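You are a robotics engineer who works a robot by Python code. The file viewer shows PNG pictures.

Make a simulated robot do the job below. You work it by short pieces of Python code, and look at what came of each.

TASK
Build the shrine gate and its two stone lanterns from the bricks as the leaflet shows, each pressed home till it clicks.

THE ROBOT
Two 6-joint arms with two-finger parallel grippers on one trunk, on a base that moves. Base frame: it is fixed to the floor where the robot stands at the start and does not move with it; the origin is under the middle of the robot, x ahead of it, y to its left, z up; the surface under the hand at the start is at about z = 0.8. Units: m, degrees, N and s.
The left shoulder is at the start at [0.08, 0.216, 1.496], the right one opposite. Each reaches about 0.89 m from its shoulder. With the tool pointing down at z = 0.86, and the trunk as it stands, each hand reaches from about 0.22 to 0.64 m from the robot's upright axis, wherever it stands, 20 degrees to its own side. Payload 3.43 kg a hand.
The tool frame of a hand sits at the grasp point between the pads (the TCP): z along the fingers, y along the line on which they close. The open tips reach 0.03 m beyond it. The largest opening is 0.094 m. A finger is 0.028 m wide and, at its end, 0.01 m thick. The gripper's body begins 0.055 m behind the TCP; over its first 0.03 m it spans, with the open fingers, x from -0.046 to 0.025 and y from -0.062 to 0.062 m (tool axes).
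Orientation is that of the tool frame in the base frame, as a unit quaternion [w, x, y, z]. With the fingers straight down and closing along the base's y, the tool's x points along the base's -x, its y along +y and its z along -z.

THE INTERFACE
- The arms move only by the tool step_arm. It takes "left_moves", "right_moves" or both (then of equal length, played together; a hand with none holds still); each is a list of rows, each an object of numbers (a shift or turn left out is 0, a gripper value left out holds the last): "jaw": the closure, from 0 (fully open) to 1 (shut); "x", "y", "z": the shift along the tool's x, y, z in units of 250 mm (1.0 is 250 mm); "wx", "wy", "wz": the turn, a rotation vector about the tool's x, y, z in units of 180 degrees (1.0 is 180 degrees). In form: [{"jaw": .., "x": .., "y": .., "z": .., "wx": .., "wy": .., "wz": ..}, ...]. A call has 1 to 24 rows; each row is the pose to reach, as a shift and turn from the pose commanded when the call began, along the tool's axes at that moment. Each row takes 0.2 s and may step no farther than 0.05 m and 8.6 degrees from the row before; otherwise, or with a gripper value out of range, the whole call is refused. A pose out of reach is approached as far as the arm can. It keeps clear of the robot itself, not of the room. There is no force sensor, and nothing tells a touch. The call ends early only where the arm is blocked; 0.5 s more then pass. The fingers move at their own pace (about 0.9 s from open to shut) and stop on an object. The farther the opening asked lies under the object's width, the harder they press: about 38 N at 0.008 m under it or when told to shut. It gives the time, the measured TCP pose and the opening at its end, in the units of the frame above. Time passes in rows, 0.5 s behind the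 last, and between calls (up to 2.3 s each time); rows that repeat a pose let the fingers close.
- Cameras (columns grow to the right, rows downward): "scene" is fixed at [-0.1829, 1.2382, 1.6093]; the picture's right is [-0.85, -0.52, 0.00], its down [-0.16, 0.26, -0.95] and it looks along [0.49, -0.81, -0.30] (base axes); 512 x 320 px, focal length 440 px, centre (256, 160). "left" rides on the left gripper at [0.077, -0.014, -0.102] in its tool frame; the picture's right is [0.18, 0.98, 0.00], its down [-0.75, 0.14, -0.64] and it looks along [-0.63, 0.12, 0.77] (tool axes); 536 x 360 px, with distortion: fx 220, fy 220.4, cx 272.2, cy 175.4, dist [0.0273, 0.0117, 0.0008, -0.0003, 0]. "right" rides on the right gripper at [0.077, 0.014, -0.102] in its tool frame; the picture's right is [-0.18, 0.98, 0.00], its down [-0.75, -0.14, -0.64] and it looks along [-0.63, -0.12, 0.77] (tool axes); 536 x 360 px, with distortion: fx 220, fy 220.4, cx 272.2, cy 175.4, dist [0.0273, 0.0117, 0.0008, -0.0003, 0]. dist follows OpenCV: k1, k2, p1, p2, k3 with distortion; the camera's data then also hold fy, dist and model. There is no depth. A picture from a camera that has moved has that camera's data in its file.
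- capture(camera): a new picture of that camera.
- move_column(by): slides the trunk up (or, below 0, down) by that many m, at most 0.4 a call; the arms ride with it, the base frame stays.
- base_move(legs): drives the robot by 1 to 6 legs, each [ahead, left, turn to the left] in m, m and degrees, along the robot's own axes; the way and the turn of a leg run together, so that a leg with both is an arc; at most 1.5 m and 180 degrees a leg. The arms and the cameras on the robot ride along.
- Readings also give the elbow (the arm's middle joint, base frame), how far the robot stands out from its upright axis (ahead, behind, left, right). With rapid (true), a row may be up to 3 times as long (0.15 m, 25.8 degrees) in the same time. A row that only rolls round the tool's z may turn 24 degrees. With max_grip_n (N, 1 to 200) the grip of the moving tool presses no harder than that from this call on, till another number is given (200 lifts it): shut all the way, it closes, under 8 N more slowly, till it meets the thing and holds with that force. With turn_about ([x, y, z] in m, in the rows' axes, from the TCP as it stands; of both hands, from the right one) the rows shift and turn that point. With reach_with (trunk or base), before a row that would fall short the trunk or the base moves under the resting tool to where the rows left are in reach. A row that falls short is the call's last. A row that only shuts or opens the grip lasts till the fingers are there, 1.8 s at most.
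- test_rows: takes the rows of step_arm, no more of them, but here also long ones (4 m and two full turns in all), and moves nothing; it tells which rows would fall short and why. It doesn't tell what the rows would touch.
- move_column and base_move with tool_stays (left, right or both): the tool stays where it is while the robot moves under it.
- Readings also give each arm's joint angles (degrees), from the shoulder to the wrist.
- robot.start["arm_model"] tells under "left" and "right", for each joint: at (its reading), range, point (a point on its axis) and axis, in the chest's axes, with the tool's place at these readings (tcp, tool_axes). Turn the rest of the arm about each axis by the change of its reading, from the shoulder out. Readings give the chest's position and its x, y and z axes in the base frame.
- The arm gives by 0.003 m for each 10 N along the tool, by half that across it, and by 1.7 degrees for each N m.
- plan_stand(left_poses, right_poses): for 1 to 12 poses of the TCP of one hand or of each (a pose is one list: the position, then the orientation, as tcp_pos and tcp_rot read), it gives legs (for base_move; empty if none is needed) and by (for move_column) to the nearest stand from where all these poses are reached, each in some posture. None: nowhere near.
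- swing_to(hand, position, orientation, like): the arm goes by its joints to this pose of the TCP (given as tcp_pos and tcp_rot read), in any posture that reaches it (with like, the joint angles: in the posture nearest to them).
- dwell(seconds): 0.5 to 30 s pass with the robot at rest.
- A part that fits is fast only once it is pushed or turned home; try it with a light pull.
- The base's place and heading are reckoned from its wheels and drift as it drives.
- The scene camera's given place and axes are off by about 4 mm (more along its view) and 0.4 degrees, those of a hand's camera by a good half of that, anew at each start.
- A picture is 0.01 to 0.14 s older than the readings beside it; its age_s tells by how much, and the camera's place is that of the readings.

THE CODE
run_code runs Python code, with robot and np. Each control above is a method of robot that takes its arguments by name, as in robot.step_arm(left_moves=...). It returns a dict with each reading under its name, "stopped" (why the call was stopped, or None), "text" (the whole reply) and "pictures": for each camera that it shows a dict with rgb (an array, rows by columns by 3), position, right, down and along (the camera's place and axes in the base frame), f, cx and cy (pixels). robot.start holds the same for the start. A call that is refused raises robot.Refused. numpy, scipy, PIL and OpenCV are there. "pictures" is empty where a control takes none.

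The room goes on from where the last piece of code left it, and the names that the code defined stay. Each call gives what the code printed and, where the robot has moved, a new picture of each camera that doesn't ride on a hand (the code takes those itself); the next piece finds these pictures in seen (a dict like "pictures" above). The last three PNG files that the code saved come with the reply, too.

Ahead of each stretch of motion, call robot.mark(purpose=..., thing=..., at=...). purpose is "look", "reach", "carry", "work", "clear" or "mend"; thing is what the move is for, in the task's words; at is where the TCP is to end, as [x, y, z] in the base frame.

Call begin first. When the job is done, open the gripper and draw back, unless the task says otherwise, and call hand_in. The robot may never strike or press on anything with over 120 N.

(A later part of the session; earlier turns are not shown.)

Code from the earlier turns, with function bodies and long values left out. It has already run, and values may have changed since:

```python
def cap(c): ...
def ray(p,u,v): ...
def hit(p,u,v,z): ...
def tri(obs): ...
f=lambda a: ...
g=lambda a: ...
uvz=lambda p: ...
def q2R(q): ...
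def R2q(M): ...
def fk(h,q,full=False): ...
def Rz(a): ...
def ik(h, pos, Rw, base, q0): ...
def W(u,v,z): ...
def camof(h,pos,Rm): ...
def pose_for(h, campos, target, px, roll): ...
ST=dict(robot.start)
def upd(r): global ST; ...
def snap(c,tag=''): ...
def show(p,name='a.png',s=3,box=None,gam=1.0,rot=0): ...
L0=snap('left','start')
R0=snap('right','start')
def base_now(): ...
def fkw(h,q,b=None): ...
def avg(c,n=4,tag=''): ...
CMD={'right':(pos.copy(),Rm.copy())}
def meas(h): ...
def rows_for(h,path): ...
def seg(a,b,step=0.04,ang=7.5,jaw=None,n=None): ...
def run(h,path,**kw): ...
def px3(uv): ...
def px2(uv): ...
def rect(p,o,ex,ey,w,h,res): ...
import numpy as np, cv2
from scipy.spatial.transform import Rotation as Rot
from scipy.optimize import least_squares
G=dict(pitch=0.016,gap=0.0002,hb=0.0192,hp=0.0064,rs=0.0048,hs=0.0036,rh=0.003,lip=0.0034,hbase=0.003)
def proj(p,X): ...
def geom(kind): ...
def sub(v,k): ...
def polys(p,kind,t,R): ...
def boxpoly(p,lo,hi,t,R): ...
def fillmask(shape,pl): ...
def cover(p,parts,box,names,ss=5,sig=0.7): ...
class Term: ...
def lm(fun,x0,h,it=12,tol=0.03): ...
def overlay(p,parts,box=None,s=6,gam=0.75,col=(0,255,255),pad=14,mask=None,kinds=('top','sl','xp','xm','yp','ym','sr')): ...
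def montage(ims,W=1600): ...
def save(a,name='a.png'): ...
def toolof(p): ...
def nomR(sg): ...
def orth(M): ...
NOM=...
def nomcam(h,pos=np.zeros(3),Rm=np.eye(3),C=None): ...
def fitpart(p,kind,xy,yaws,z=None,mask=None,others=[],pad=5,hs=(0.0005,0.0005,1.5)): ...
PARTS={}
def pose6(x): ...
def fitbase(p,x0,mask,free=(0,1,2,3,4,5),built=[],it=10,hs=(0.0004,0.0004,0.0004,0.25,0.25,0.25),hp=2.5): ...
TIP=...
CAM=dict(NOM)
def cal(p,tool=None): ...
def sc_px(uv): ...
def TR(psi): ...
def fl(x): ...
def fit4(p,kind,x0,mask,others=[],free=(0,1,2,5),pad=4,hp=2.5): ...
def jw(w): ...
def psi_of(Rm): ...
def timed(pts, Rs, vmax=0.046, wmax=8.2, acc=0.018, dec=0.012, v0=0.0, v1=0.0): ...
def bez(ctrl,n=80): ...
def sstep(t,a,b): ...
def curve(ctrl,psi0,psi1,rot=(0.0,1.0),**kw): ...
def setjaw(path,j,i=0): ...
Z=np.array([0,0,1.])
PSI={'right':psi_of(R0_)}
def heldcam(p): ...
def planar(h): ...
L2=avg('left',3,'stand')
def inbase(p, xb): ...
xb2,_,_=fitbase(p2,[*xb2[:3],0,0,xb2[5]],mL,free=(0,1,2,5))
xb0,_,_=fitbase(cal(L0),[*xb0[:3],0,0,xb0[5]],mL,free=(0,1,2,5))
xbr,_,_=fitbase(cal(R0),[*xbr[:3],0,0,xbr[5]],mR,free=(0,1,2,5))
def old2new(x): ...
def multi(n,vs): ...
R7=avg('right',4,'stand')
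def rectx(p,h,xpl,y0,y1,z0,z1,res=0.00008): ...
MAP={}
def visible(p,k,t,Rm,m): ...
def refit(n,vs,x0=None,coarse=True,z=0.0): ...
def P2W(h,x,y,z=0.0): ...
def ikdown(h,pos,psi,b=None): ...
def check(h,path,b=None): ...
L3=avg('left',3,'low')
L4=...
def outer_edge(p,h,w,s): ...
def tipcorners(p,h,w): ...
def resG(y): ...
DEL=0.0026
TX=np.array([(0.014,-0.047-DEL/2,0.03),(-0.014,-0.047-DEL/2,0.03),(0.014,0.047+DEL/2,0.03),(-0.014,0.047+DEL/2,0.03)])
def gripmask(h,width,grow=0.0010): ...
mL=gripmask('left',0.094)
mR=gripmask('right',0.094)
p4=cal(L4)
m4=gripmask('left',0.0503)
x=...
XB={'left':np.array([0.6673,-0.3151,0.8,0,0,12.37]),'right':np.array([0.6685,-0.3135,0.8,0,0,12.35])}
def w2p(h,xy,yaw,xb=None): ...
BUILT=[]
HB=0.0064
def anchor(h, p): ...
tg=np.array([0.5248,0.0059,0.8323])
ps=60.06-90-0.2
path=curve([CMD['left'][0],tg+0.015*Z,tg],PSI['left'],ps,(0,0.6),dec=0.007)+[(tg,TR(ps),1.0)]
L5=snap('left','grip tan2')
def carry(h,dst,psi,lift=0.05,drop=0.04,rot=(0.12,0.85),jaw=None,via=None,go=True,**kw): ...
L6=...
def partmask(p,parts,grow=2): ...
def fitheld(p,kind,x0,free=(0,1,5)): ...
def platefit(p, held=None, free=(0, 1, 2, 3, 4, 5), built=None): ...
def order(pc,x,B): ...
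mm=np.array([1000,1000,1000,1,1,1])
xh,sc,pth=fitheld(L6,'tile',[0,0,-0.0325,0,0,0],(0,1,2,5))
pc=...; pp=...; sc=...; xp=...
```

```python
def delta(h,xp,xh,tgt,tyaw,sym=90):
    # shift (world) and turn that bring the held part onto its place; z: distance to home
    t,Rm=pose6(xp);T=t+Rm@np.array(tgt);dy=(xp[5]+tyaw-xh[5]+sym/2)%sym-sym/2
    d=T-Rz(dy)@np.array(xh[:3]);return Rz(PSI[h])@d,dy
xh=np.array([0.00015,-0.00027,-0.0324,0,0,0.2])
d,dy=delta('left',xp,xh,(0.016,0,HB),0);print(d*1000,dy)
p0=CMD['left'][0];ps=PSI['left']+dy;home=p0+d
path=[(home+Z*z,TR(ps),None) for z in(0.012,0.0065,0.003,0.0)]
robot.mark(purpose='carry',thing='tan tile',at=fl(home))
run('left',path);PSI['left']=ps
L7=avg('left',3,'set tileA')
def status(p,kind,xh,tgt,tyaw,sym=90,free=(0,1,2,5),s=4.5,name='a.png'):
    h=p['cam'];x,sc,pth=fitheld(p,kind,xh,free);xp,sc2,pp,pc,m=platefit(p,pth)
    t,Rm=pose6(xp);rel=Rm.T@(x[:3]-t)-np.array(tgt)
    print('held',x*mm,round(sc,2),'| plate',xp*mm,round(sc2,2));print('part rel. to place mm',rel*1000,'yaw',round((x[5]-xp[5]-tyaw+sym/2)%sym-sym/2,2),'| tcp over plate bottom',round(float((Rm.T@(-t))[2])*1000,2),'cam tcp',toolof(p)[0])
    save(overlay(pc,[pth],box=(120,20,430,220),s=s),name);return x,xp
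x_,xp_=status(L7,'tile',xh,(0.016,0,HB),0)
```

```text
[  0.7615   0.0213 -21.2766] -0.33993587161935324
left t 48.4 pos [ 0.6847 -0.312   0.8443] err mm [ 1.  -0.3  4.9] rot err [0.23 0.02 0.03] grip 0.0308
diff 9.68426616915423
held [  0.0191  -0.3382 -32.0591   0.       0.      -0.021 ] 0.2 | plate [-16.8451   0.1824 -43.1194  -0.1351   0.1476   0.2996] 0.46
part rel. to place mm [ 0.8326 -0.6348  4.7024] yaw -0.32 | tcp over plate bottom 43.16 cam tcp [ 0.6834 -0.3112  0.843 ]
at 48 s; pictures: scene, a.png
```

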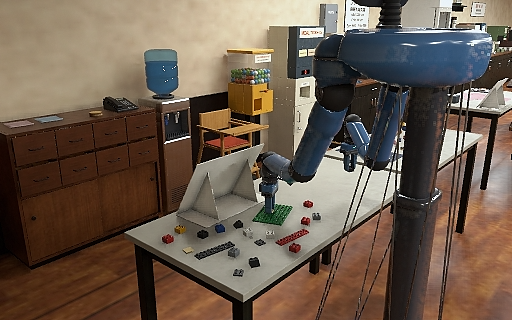

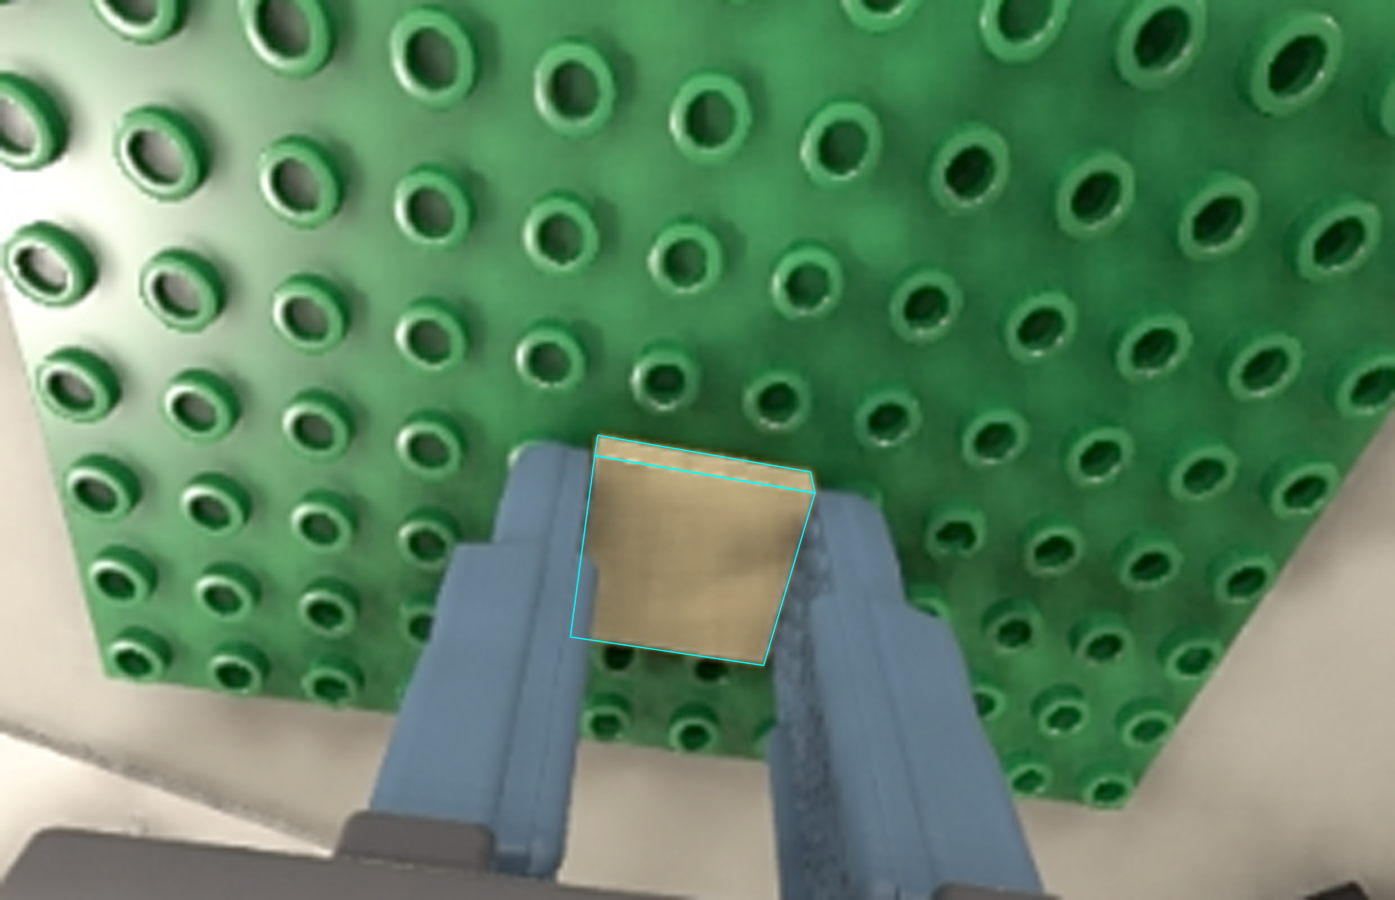

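```python
c=Rz(XB['left'][5])@np.array([-0.0008,0.0006,0])
ps=PSI['left']+0.3;p1=home+c+Z*0.0052
robot.mark(purpose='carry',thing='tan tile',at=fl(home+c))
run('left',[(home+Z*0.0052,TR(PSI['left']),None),(p1,TR(ps),None)]);PSI['left']=ps
L8=avg('left',3,'eased tileA')
x_,xp_=status(L8,'tile',xh,(0.016,0,HB),0)
```

```text
left t 49.2 pos [ 0.6824 -0.3106  0.844 ] err mm [-0.4  0.6 -0.6] rot err [ 0.13 -0.1  -0.27] grip 0.0307
diff 7.3546002625760085
held [ -0.1378  -0.368  -31.8341   0.       0.       0.1205] 0.19 | plate [-15.5777  -0.8018 -44.0931  -0.0392   0.1296   0.31  ] 0.47
part rel. to place mm [-0.5858  0.342   5.8942] yaw -0.19 | tcp over plate bottom 44.13 cam tcp [ 0.6834 -0.3112  0.8445]
at 49 s; pictures: scene, a.png
```

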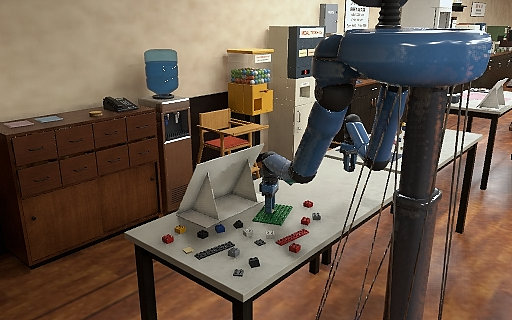

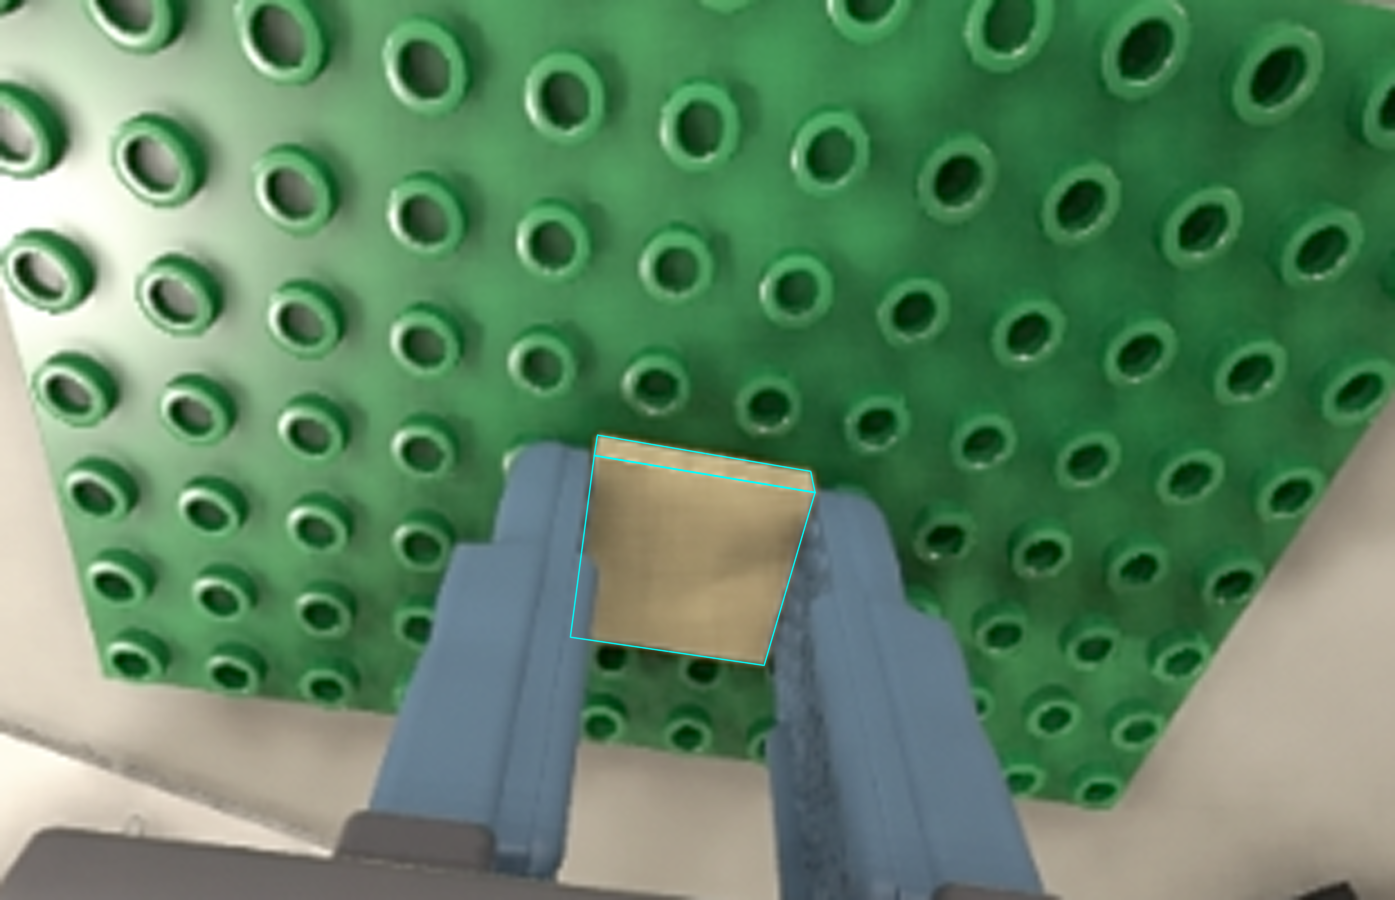

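```python
c2=Rz(XB['left'][5])@np.array([0.0002,-0.00015,0])
h2=home+c+c2
robot.mark(purpose='work',thing='tan tile',at=fl(h2))
run('left',[(h2+Z*z,TR(ps),None) for z in(0.003,0.0,-0.003)])
L9=avg('left',3,'pressed tileA')
x_,xp_=status(L9,'tile',xh,(0.016,0,HB),0)
```

```text
left t 50.0 pos [ 0.6851 -0.3109  0.84  ] err mm [2.1 0.4 3.6] rot err [-0.09 -0.24 -0.16] grip 0.0308
diff 5.8048023770038695
held [  0.1443  -0.3092 -32.3719   0.       0.      -0.1336] 0.2 | plate [-16.1048  -0.3179 -40.2908   0.1703   0.4246   0.1543] 0.48
part rel. to place mm [ 0.1899 -0.0112  1.639 ] yaw -0.29 | tcp over plate bottom 40.41 cam tcp [ 0.6818 -0.3109  0.8402]
at 50 s; pictures: scene, a.png
```

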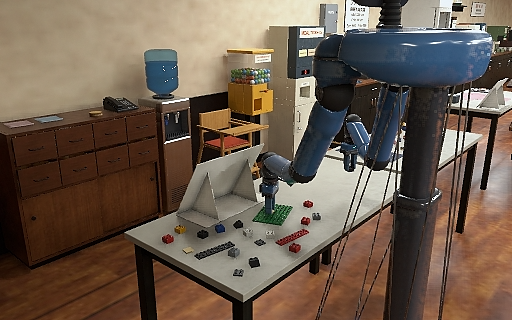

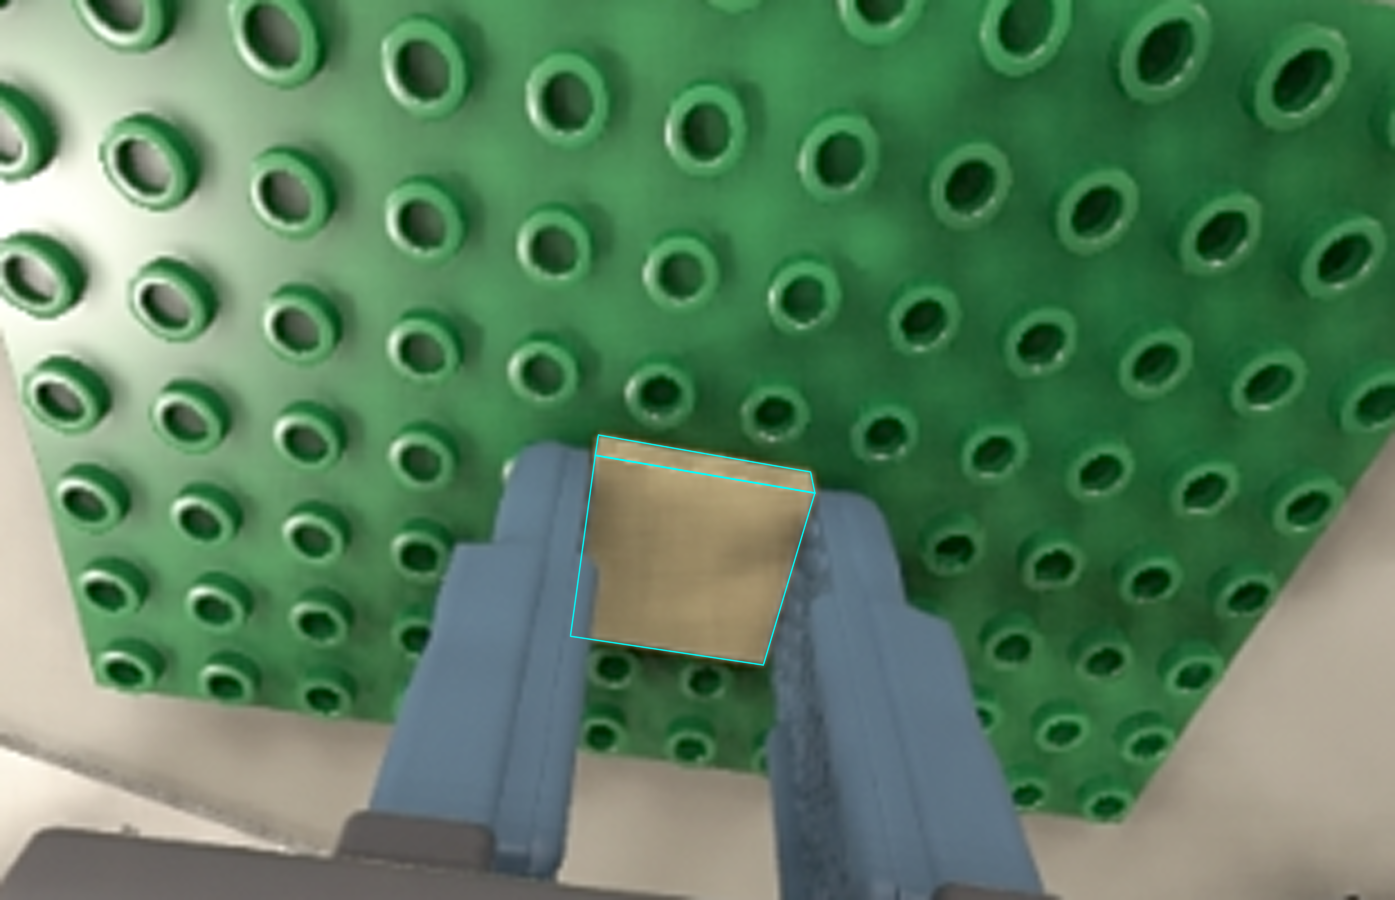

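```python
def at(xy,z): return np.array([xy[0],xy[1],z])
def thumb(h,xy,ztop,zgrip,over=0.009,ps=None,wopen=0.041):
    # let go, rise over the part, shut the fingers, press on it
    ps=PSI[h] if ps is None else ps;Rm=TR(ps)
    zc=ztop+0.03
    path=[(at(xy,zgrip),Rm,None),(at(xy,zgrip),Rm,jw(wopen)),(at(xy,zc+0.009),Rm,None),(at(xy,zc+0.009),Rm,jw(0.006))]
    path+=[(at(xy,zc+z),Rm,None) for z in(0.003,-over/2,-over)]
    return run(h,path)
robot.mark(purpose='work',thing='tan tile',at=fl(at(h2,0.843)))
thumb('left',h2,0.8128+0.0005,0.8405)
L10=avg('left',3,'thumb tileA')
def seated(p,part,others=None,free=(2,),s=4.5,name='a.png',held=None,box=None):
    # height (and place) of a set part against the plate
    h=p['cam'];k,t0,R0=part;xp,sc,pp,pc,m=platefit(p,held,built=(BUILT if others is None else others)+[part]);t,Rm=pose6(xp)
    q=inbase(pc,xp);yw=np.degrees(np.arctan2(R0[1,0],R0[0,0]))
    x,sc2,pt=fit4(q,k,[*t0,0,0,yw],m,free=free,pad=3,others=[b for b in (BUILT if others is None else others) if b[1][2]<t0[2] and np.linalg.norm(b[1][:2]-t0[:2])<0.06])
    print('seated',k,'off mm',(x[:3]-t0)*1000,'yaw',round(x[5]-yw,2),'sc',round(sc2,2),'| tcp in plate',(Rm.T@(-t))*1000,round(sc,2),'cam tcp',toolof(p)[0])
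    if name: save(overlay(q,[part],box=box or (120,20,430,220),s=s),name)
    return xp
tileA=('tile',np.array([0.016,0,HB]),np.eye(3))
seated(L10,tileA);seated(L10,tileA,free=(0,1,2,5))
```

```text
left t 52.9 pos [ 0.6834 -0.3123  0.8427] err mm [ 0.4 -1.   8.4] rot err [-0.09 -0.24  0.19] grip 0.006
diff 11.625207296849087
seated tile off mm [ 0.      0.     -0.4112] yaw 0.0 sc 0.54 | tcp in plate [18.1623  0.3557 41.134 ] 0.97 cam tcp [ 0.6835 -0.3118  0.8429]
seated tile off mm [  5.1771   5.1805 -11.5589] yaw 0.02 sc 0.34 | tcp in plate [18.1623  0.3557 41.134 ] 0.97 cam tcp [ 0.6835 -0.3118  0.8429]
at 53 s; pictures: scene, a.png
```

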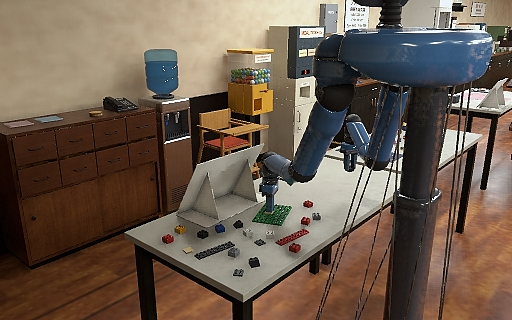

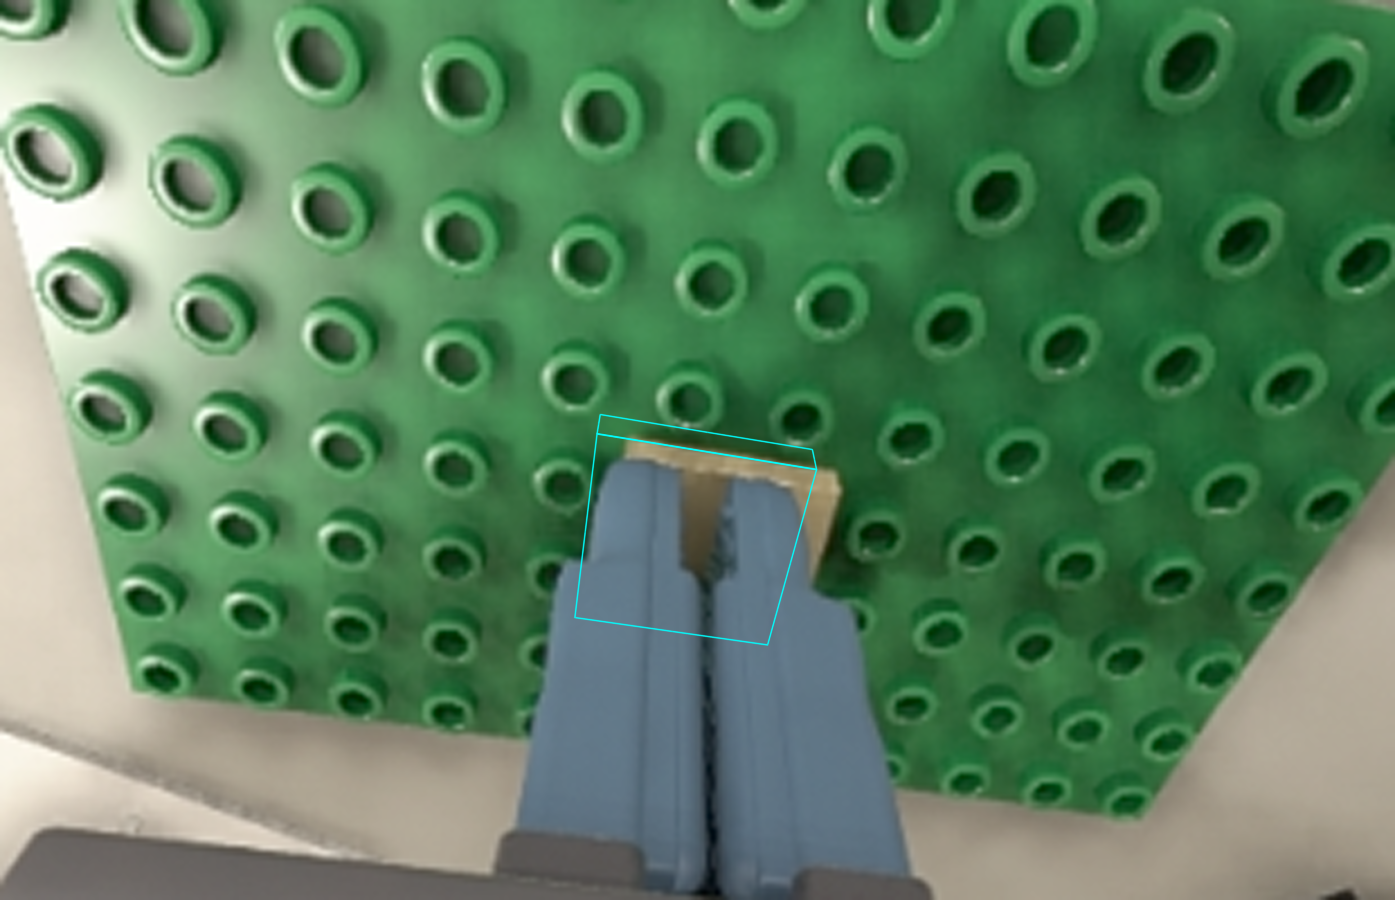

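```python
def platefit(p,held=None,free=(0,1,2,3,4,5),built=None,search=True):
    h=p['cam'];pc=heldcam(p);m=gripmask(h,p.get('w',ST[h+'_grip_width']))
    if held is not None: m=m|partmask(pc,[held])
    t,Rm=toolof(p);ps=psi_of(Rm);c=Rz(-ps)@(XB[h][:3]-t)
    x0=np.r_[c,0,0,XB[h][5]-ps];B=order(pc,x0,BUILT if built is None else built)
    def go(x0):
        x,sc,pp=fitbase(pc,x0,m,free=(0,1,2,5),built=B,hs=(.0008,.0008,.0008,.4,.4,.4),hp=4,it=5)
        return fitbase(pc,x,m,free=free,built=B,hs=(.0003,.0003,.0003,.15,.15,.15))
    x,sc,pp=go(x0)
    if sc>0.7 and search:
        def mk(x):
            t,Rm=pose6(x);return [('base',t,Rm)]+[(k,t+Rm@tt,Rm@RR) for k,tt,RR in B]
        T=Term(pc,mk(x0),m,pad=12,ss=2,hp=4)
        cands=[x0+[dx,dy,0,0,0,dw] for dx in np.arange(-.008,.0081,.002) for dy in np.arange(-.008,.0081,.002) for dw in(-2,0,2)]
        x1=min(cands,key=lambda x:(T.res(pc,mk(x))**2).sum());x,sc,pp=go(x1)
    return x,sc,pp,pc,m
def plate_world(p,xp):
    t,Rm=toolof(p);ps=psi_of(Rm);c=t+Rz(ps)@xp[:3];return np.r_[c,0,0,xp[5]+ps]
L10['w']=0.006
xp=seated(L10,tileA,box=(100,0,480,220),s=4);print(plate_world(L10,xp))
L9['w']=0.0308;L6['w']=0.0308
for p in(L6,L9): print(plate_world(p,platefit(p,('tile',*pose6(xh)))[0]))
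show(L10,'b.png',3)
```

```text
seated tile off mm [0.     0.     0.6801] yaw 0.0 sc 0.1 | tcp in plate [14.7358 -4.1682 42.3559] 0.44 cam tcp [ 0.6835 -0.3118  0.8429]
[ 0.6679 -0.3111  0.8007  0.      0.     13.2624]
[ 0.6673 -0.3157  0.7994  0.      0.     12.3837]
[ 0.6661 -0.3146  0.7999  0.      0.     12.203 ]
at 53 s; pictures: a.png, b.png
```

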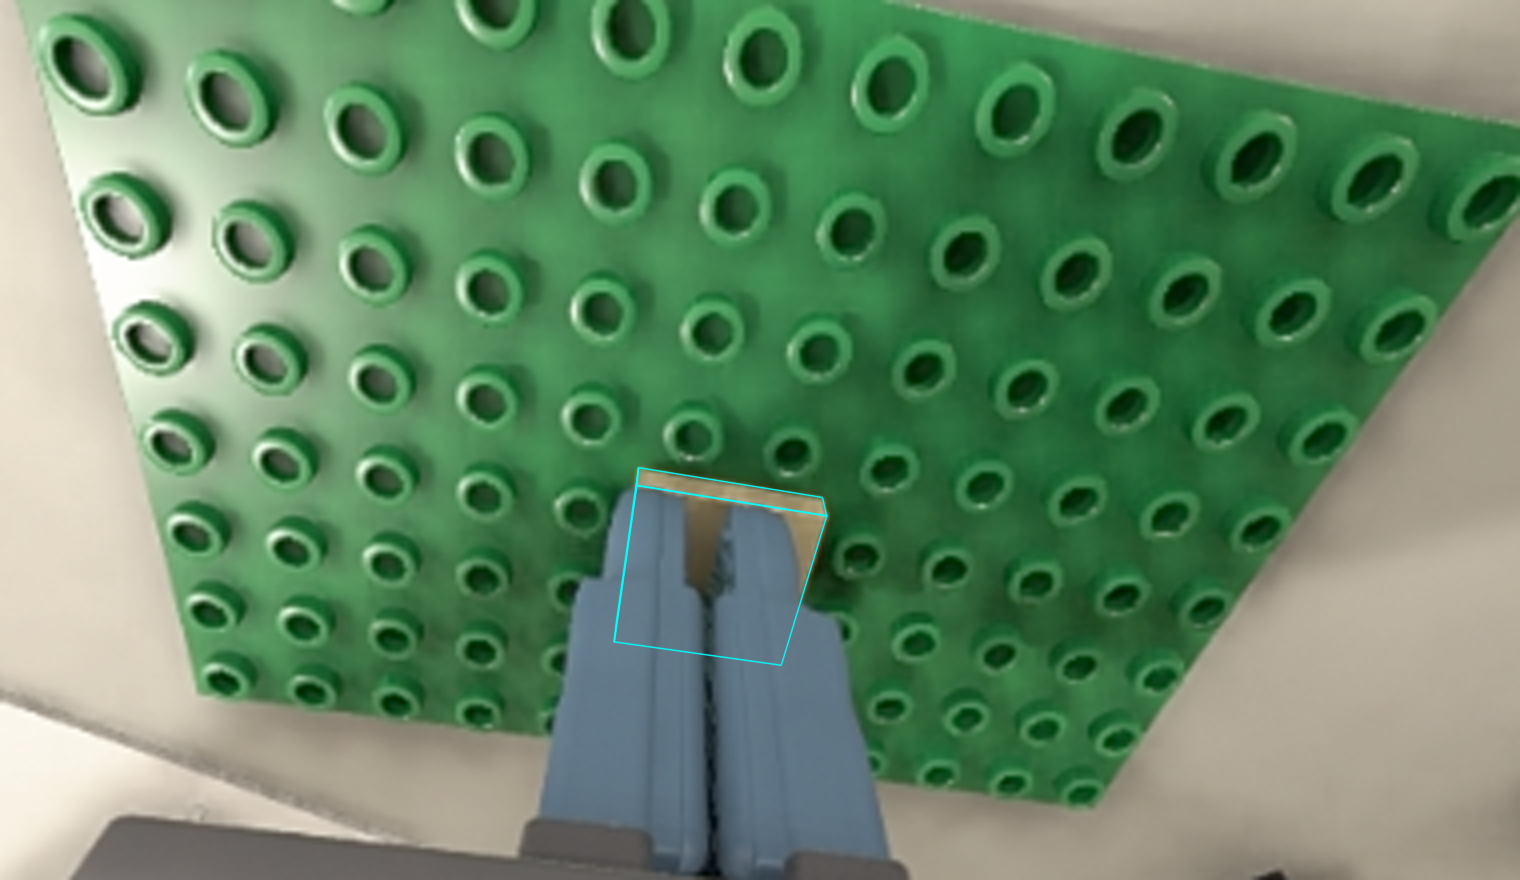

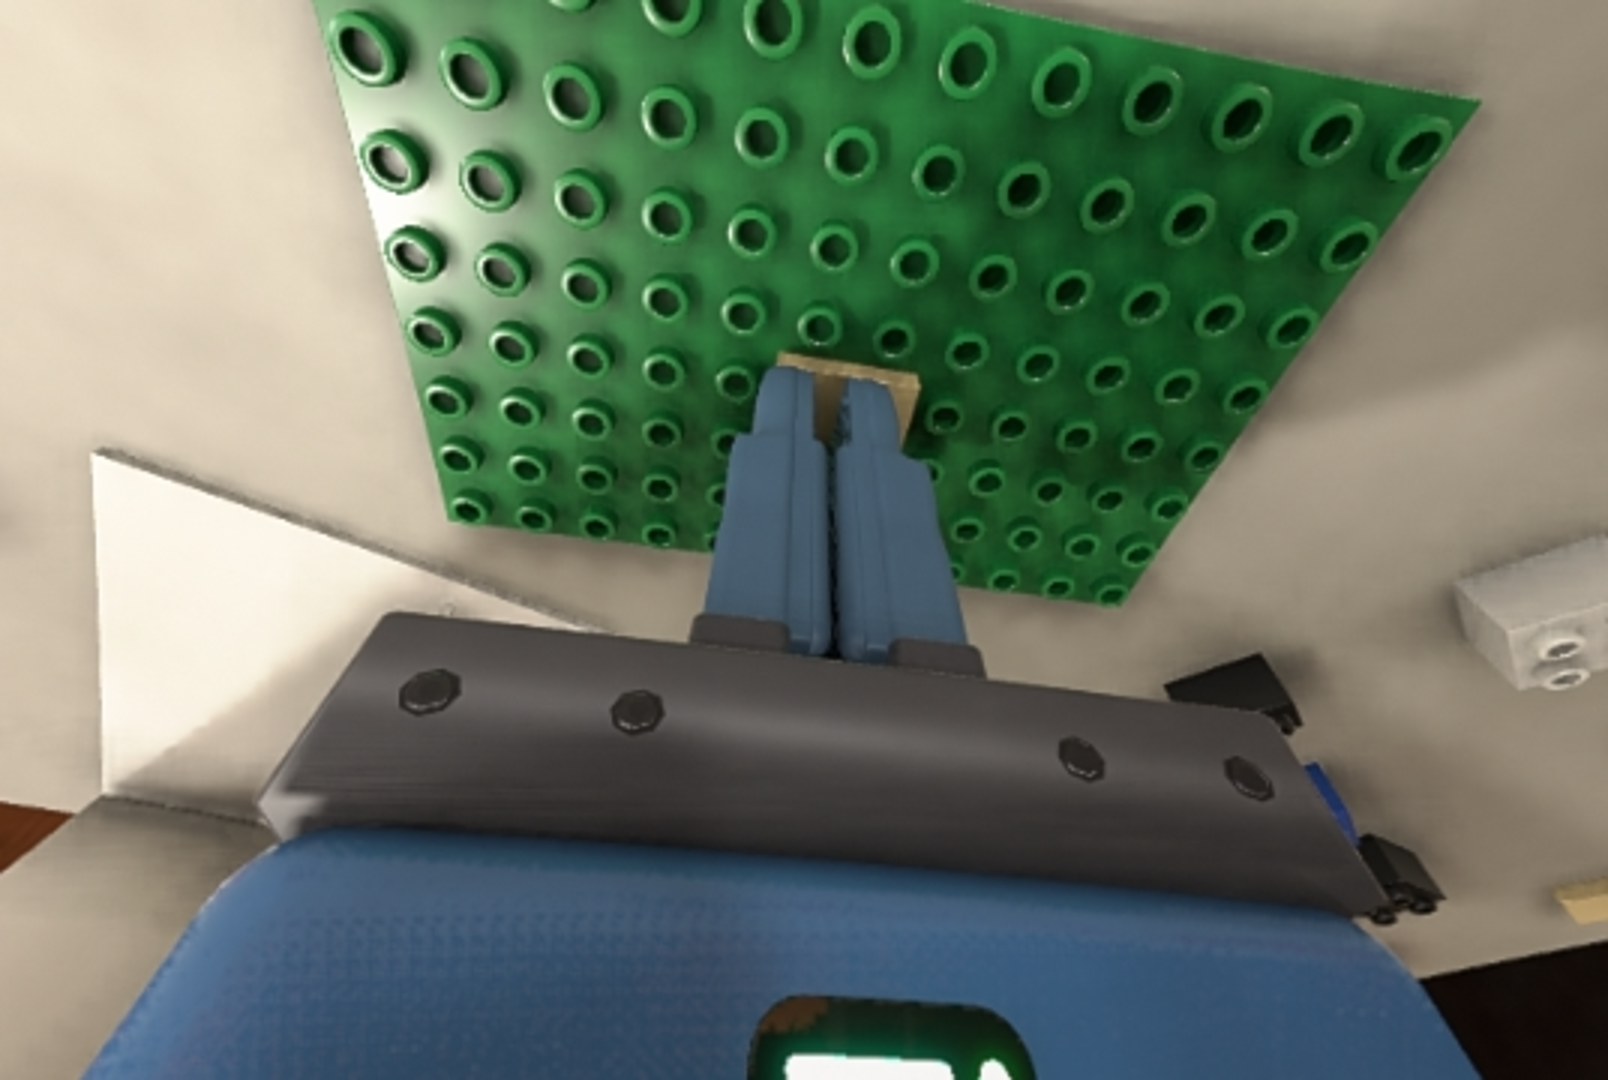

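```python
XM={h:XB[h].copy() for h in XB}
def M2W(h,n,z):
    t,Rm=pose6(XM[h]);p=t+Rm@np.r_[MAP[n][:2],0];p[2]=z;return p
def newplate(h,p,xp):
    x=plate_world(p,xp);x[2]=0.8;d=x-XB[h]
    for k in XB: XB[k]=XB[k]+d
    print('plate now',XB[h],'change mm',d*mm)
newplate('left',L10,xp);BUILT.append(tileA)
ZOFF={'left':0.0006,'right':0.0}
def pick(h,n,psi,zt,wopen=0.052,lift=0.08,drop=0.09,via=None,rot=(0.1,0.8),jaw_at=2,thing=None,xy=None):
    tg=M2W(h,n,zt+ZOFF[h])
    if xy is not None: tg[:2]+=xy
    path=carry(h,tg,psi,lift=lift,drop=drop,rot=rot,via=via,go=False,dec=0.009)
    path=setjaw(path,jw(wopen),jaw_at)+[(tg,TR(psi),1.0)]
    assert check(h,path)
    print('rows',len(path),'tip clearance',[(round(float(np.linalg.norm((p-tg)[:2])),3),round(float(p[2]-0.83),3)) for p,_,_ in path[-7:-1]])
    robot.mark(purpose='reach',thing=thing or n,at=fl(tg))
    run(h,path);PSI[h]=psi
    p=snap(h,'grip '+n);p['w']=ST[h+'_grip_width'];print('cam tcp',toolof(p)[0])
    return p
def hover(h,tgt,psi,zheld,gap,thing,lift=0.085,drop=0.06,via=None,off=(0,0),rot=(0.12,0.85)):
    dst=P2W(h,tgt[0],tgt[1],tgt[2]+zheld+G['hs']+gap+ZOFF[h]);dst[:2]-=(Rz(psi)@np.r_[off,0])[:2]
    robot.mark(purpose='carry',thing=thing,at=fl(dst-Z*(G['hs']+gap)))
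    carry(h,dst,psi,lift=lift,drop=drop,via=via,rot=rot,dec=0.008)
    p=avg(h,3,'hover '+thing);p['w']=ST[h+'_grip_width'];return p
g1=pick('left','tan1',MAP['tan1'][2]+XM['left'][5],0.8325,thing='tan tile')
assert 0.027<ST['left_grip_width']<0.034
tB=(-0.032,0,HB)
p=hover('left',tB,XB['left'][5],0.0325,0.004,'tan tile')
xh,xp=status(p,'tile',[0,0,-0.0325,0,0,0],tB,0)
show(g1,'b.png',5,(190,60,360,200))
```

```text
plate now [ 0.6679 -0.3111  0.8     0.      0.     13.2624] change mm [0.5647 4.0172 0.     0.     0.     0.8924]
rows 16 tip clearance [(0.102, 0.063), (0.062, 0.052), (0.031, 0.04), (0.01, 0.025), (0.001, 0.011), (0.0, 0.003)]
left t 57.4 pos [0.7792 0.1291 0.8326] err mm [ 0.9  1.  -0.5] rot err [-0.04 -0.23 -0.08] grip 0.0307
cam tcp [0.7791 0.1279 0.8332]
left t 60.8 pos [ 0.637  -0.3189  0.8481] err mm [ 0.3 -0.5  0.2] rot err [-0.03  0.23 -0.05] grip 0.0307
diff 16.47655472636816
held [  0.9573  -0.2254 -33.5272   0.       0.       0.0926] 0.19 | plate [ 32.2303   0.972  -47.4221   0.0432  -0.0002   0.1589] 0.47
part rel. to place mm [ 0.7239 -1.1002  7.4959] yaw -0.07 | tcp over plate bottom 47.42 cam tcp [ 0.6359 -0.3183  0.8483]
at 61 s; pictures: scene, a.png, b.png
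```

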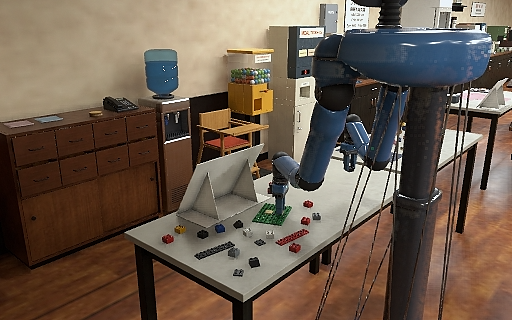

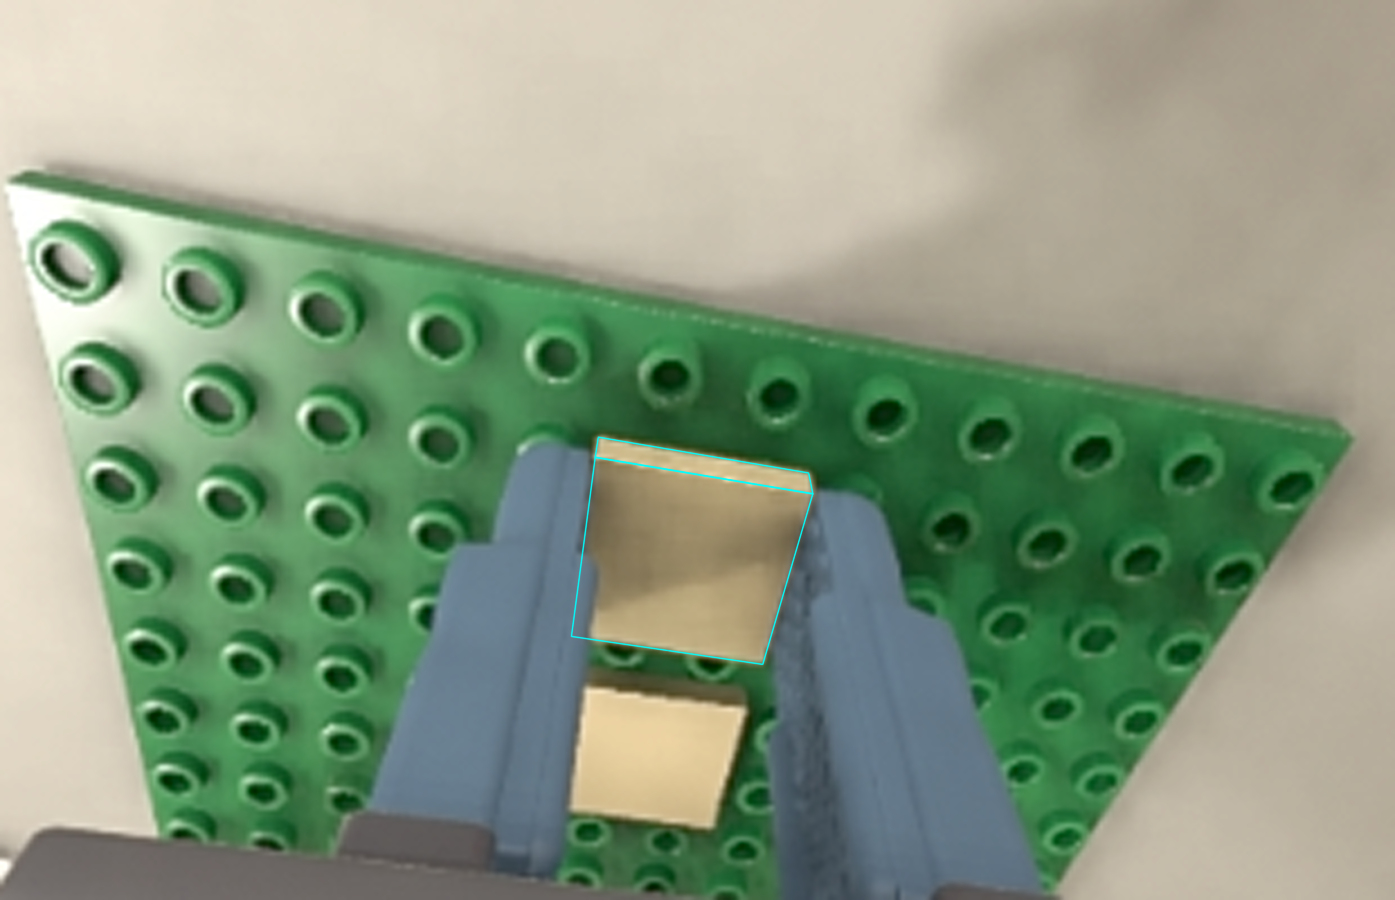

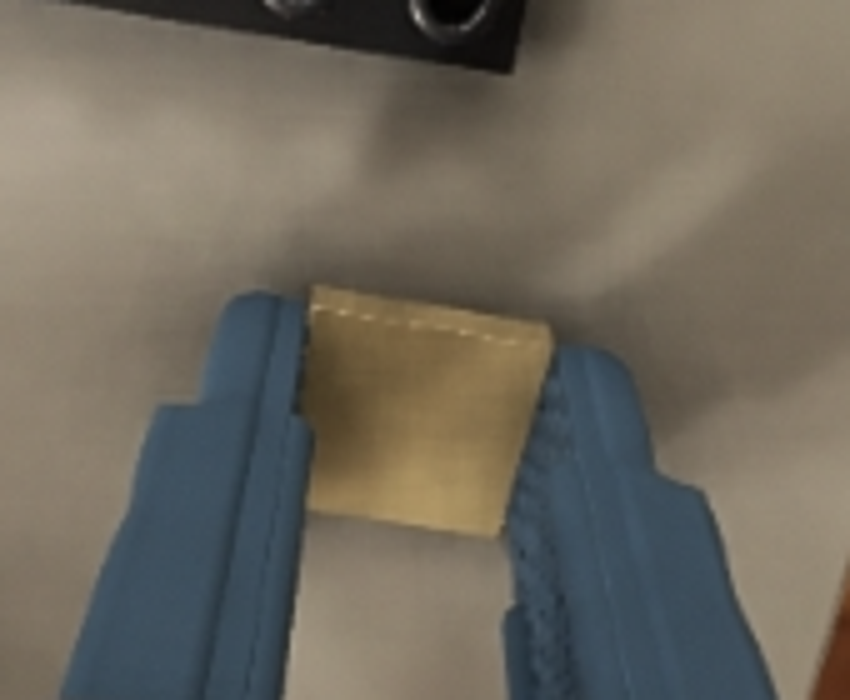

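```python
xh,sc,_=fitheld(p,'tile',[0.0008,0,-0.0332,0,0,0]);print(xh*mm)
d,dy=delta('left',xp,xh,tB,0);print(d*1000,dy);newplate('left',p,xp)
ps=PSI['left']+dy;home=CMD['left'][0]+d
run('left',[(home+Z*z,TR(ps),None) for z in(0.0065,0.0052)]);PSI['left']=ps
p=avg('left',3,'near tileB');p['w']=ST['left_grip_width']
_,xp=status(p,'tile',xh,tB,0,free=(0,1,5))
```

```text
[  0.7825  -0.2453 -33.2      0.       0.       0.2763]
[-0.7951  0.9688 -7.8223] -0.11747140809391254
plate now [ 0.667  -0.31    0.8     0.      0.     13.3692] change mm [-0.856   1.077   0.      0.      0.      0.1068]
left t 61.5 pos [ 0.6373 -0.3184  0.8449] err mm [ 1.4 -0.9 -0.4] rot err [-0.03  0.23  0.07] grip 0.0307
diff 1.2022629906025428
held [  0.8068  -0.2451 -33.2      0.       0.       0.2976] 0.19 | plate [ 32.4667  -0.5668 -45.0109   0.0077  -0.0285   0.1472] 0.48
part rel. to place mm [0.3469 0.4046 5.4266] yaw 0.15 | tcp over plate bottom 45.03 cam tcp [ 0.6356 -0.3172  0.8457]
at 62 s; pictures: scene, a.png
```

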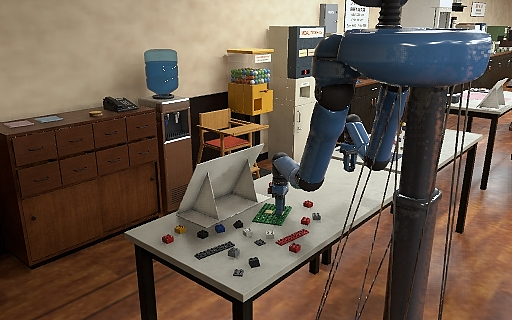

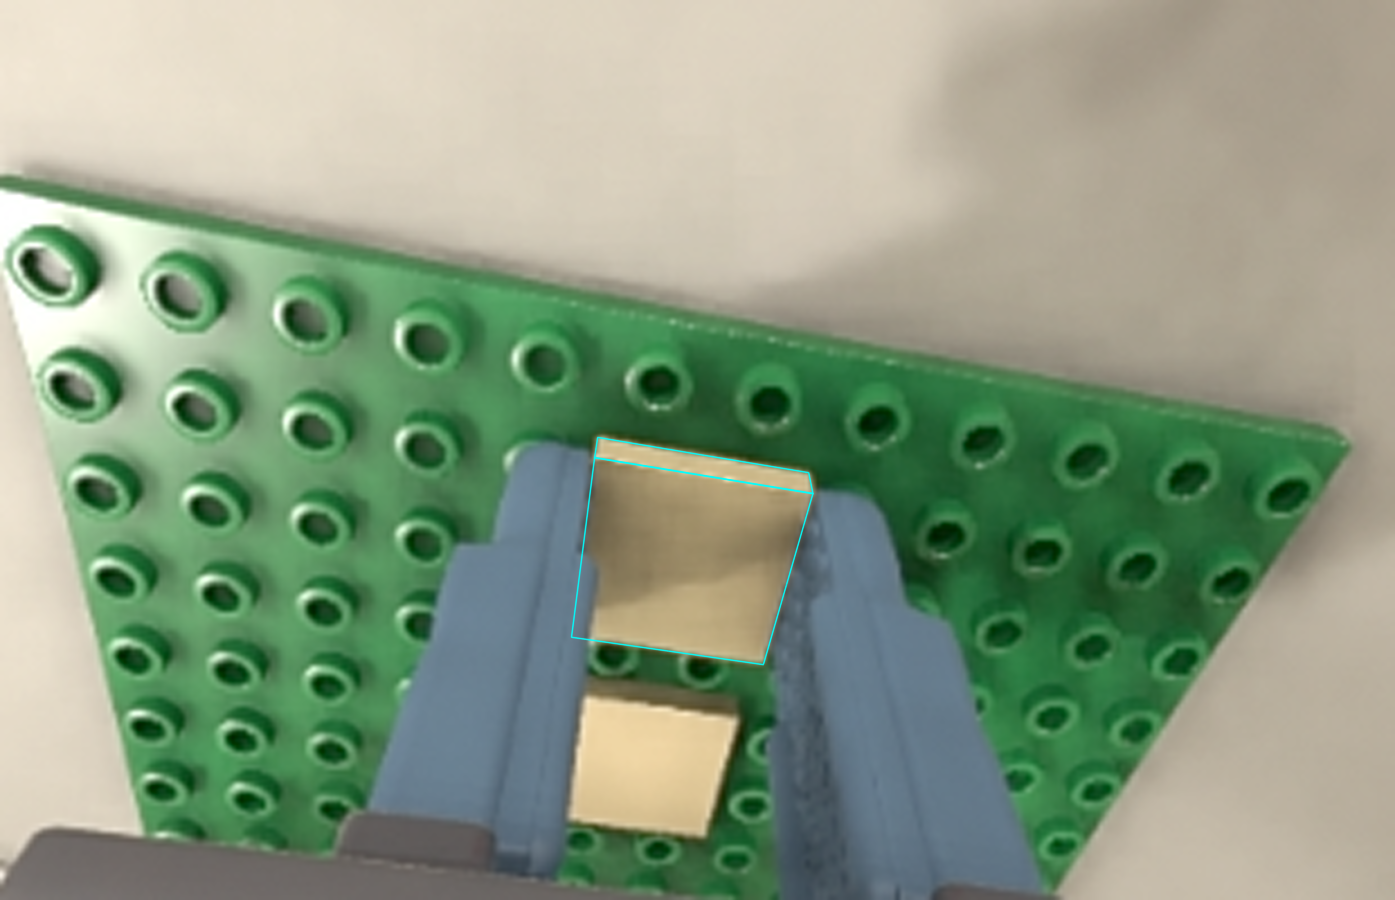

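```python
def pl2w(h,dx,dy): return Rz(XB[h][5])@np.array([dx,dy,0])
h2=home+pl2w('left',-0.0003,-0.00035)
robot.mark(purpose='work',thing='tan tile',at=fl(h2))
run('left',[(h2+Z*z,TR(ps),None) for z in(0.0045,0.0015,-0.003)])
p=avg('left',3,'in tileB');p['w']=ST['left_grip_width']
_,xp=status(p,'tile',xh,tB,0,free=(0,1,5))
```

```text
left t 62.6 pos [ 0.6365 -0.3176  0.8402] err mm [0.8 0.3 3.1] rot err [-0.24  0.09  0.18] grip 0.0307
diff 1.6486249309010503
held [  0.8288  -0.0936 -33.2      0.       0.       0.4027] 0.26 | plate [ 32.6814  -0.2268 -40.5748   0.2612   0.0754   0.2355] 0.48
part rel. to place mm [0.1386 0.2977 0.9322] yaw 0.17 | tcp over plate bottom 40.53 cam tcp [ 0.6362 -0.3173  0.8409]
at 63 s; pictures: scene, a.png
```

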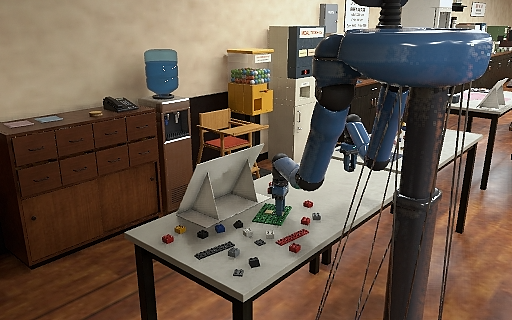

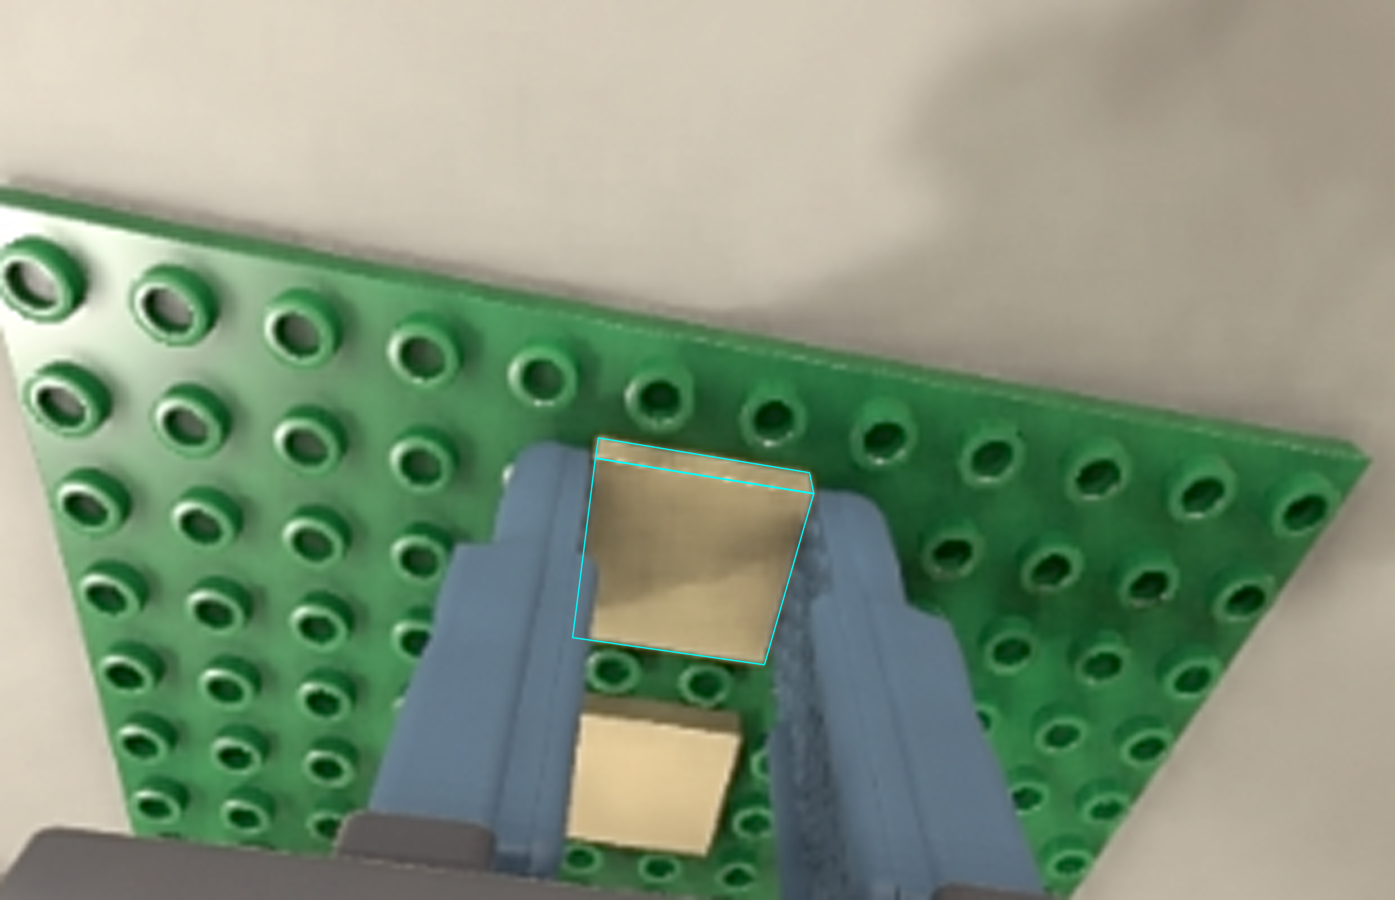

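```python
def thumb(h,xy,ztop,zgrip,over=0.009,wopen=0.039,xy2=None):
    Rm=TR(PSI[h]);zc=ztop+0.03+ZOFF[h];xy2=xy if xy2 is None else xy2
    path=[(at(xy,zgrip-0.0005),Rm,None),(at(xy,zgrip),Rm,None),(at(xy,zgrip),Rm,jw(wopen)),(at(xy,zc+0.006),Rm,None),(at(xy2,zc+0.009),Rm,None),(at(xy2,zc+0.009),Rm,jw(0.006))]
    path+=[(at(xy2,zc+z),Rm,None) for z in(0.002,-over/2,-over)]
    return run(h,path)
robot.mark(purpose='work',thing='tan tile',at=fl(at(h2,0.843)))
thumb('left',h2,0.8128,0.8416,over=0.0095,xy2=h2+pl2w('left',0.0008,0))
p=avg('left',3,'thumb tileB');p['w']=ST['left_grip_width']
tileB=('tile',np.array(tB),np.eye(3))
xp=seated(p,tileB);newplate('left',p,xp)
xp=seated(p,tileA,others=[tileB],name=None)
```

```text
left t 65.9 pos [ 0.6374 -0.3187  0.843 ] err mm [ 0.9 -1.   9.1] rot err [-0.21 -0.14 -0.05] grip 0.0058
diff 3.5706657683803207
seated tile off mm [0.     0.     0.6348] yaw 0.0 sc 0.13 | tcp in plate [-32.3175   0.2369  42.3782] 0.46 cam tcp [ 0.6371 -0.3194  0.8427]
plate now [ 0.6682 -0.3121  0.8     0.      0.     13.3102] change mm [ 1.1884 -2.0608  0.      0.      0.     -0.059 ]
code18:20: RuntimeWarning: invalid value encountered in scalar divide
  return x,(r@r)/(T.y**2).sum(),mk(y)[-1]
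seated tile off mm [0. 0. 0.] yaw 0.0 sc nan | tcp in plate [-32.274    0.2772  42.4109] 0.46 cam tcp [ 0.6371 -0.3194  0.8427]
at 66 s; pictures: scene, a.png
```

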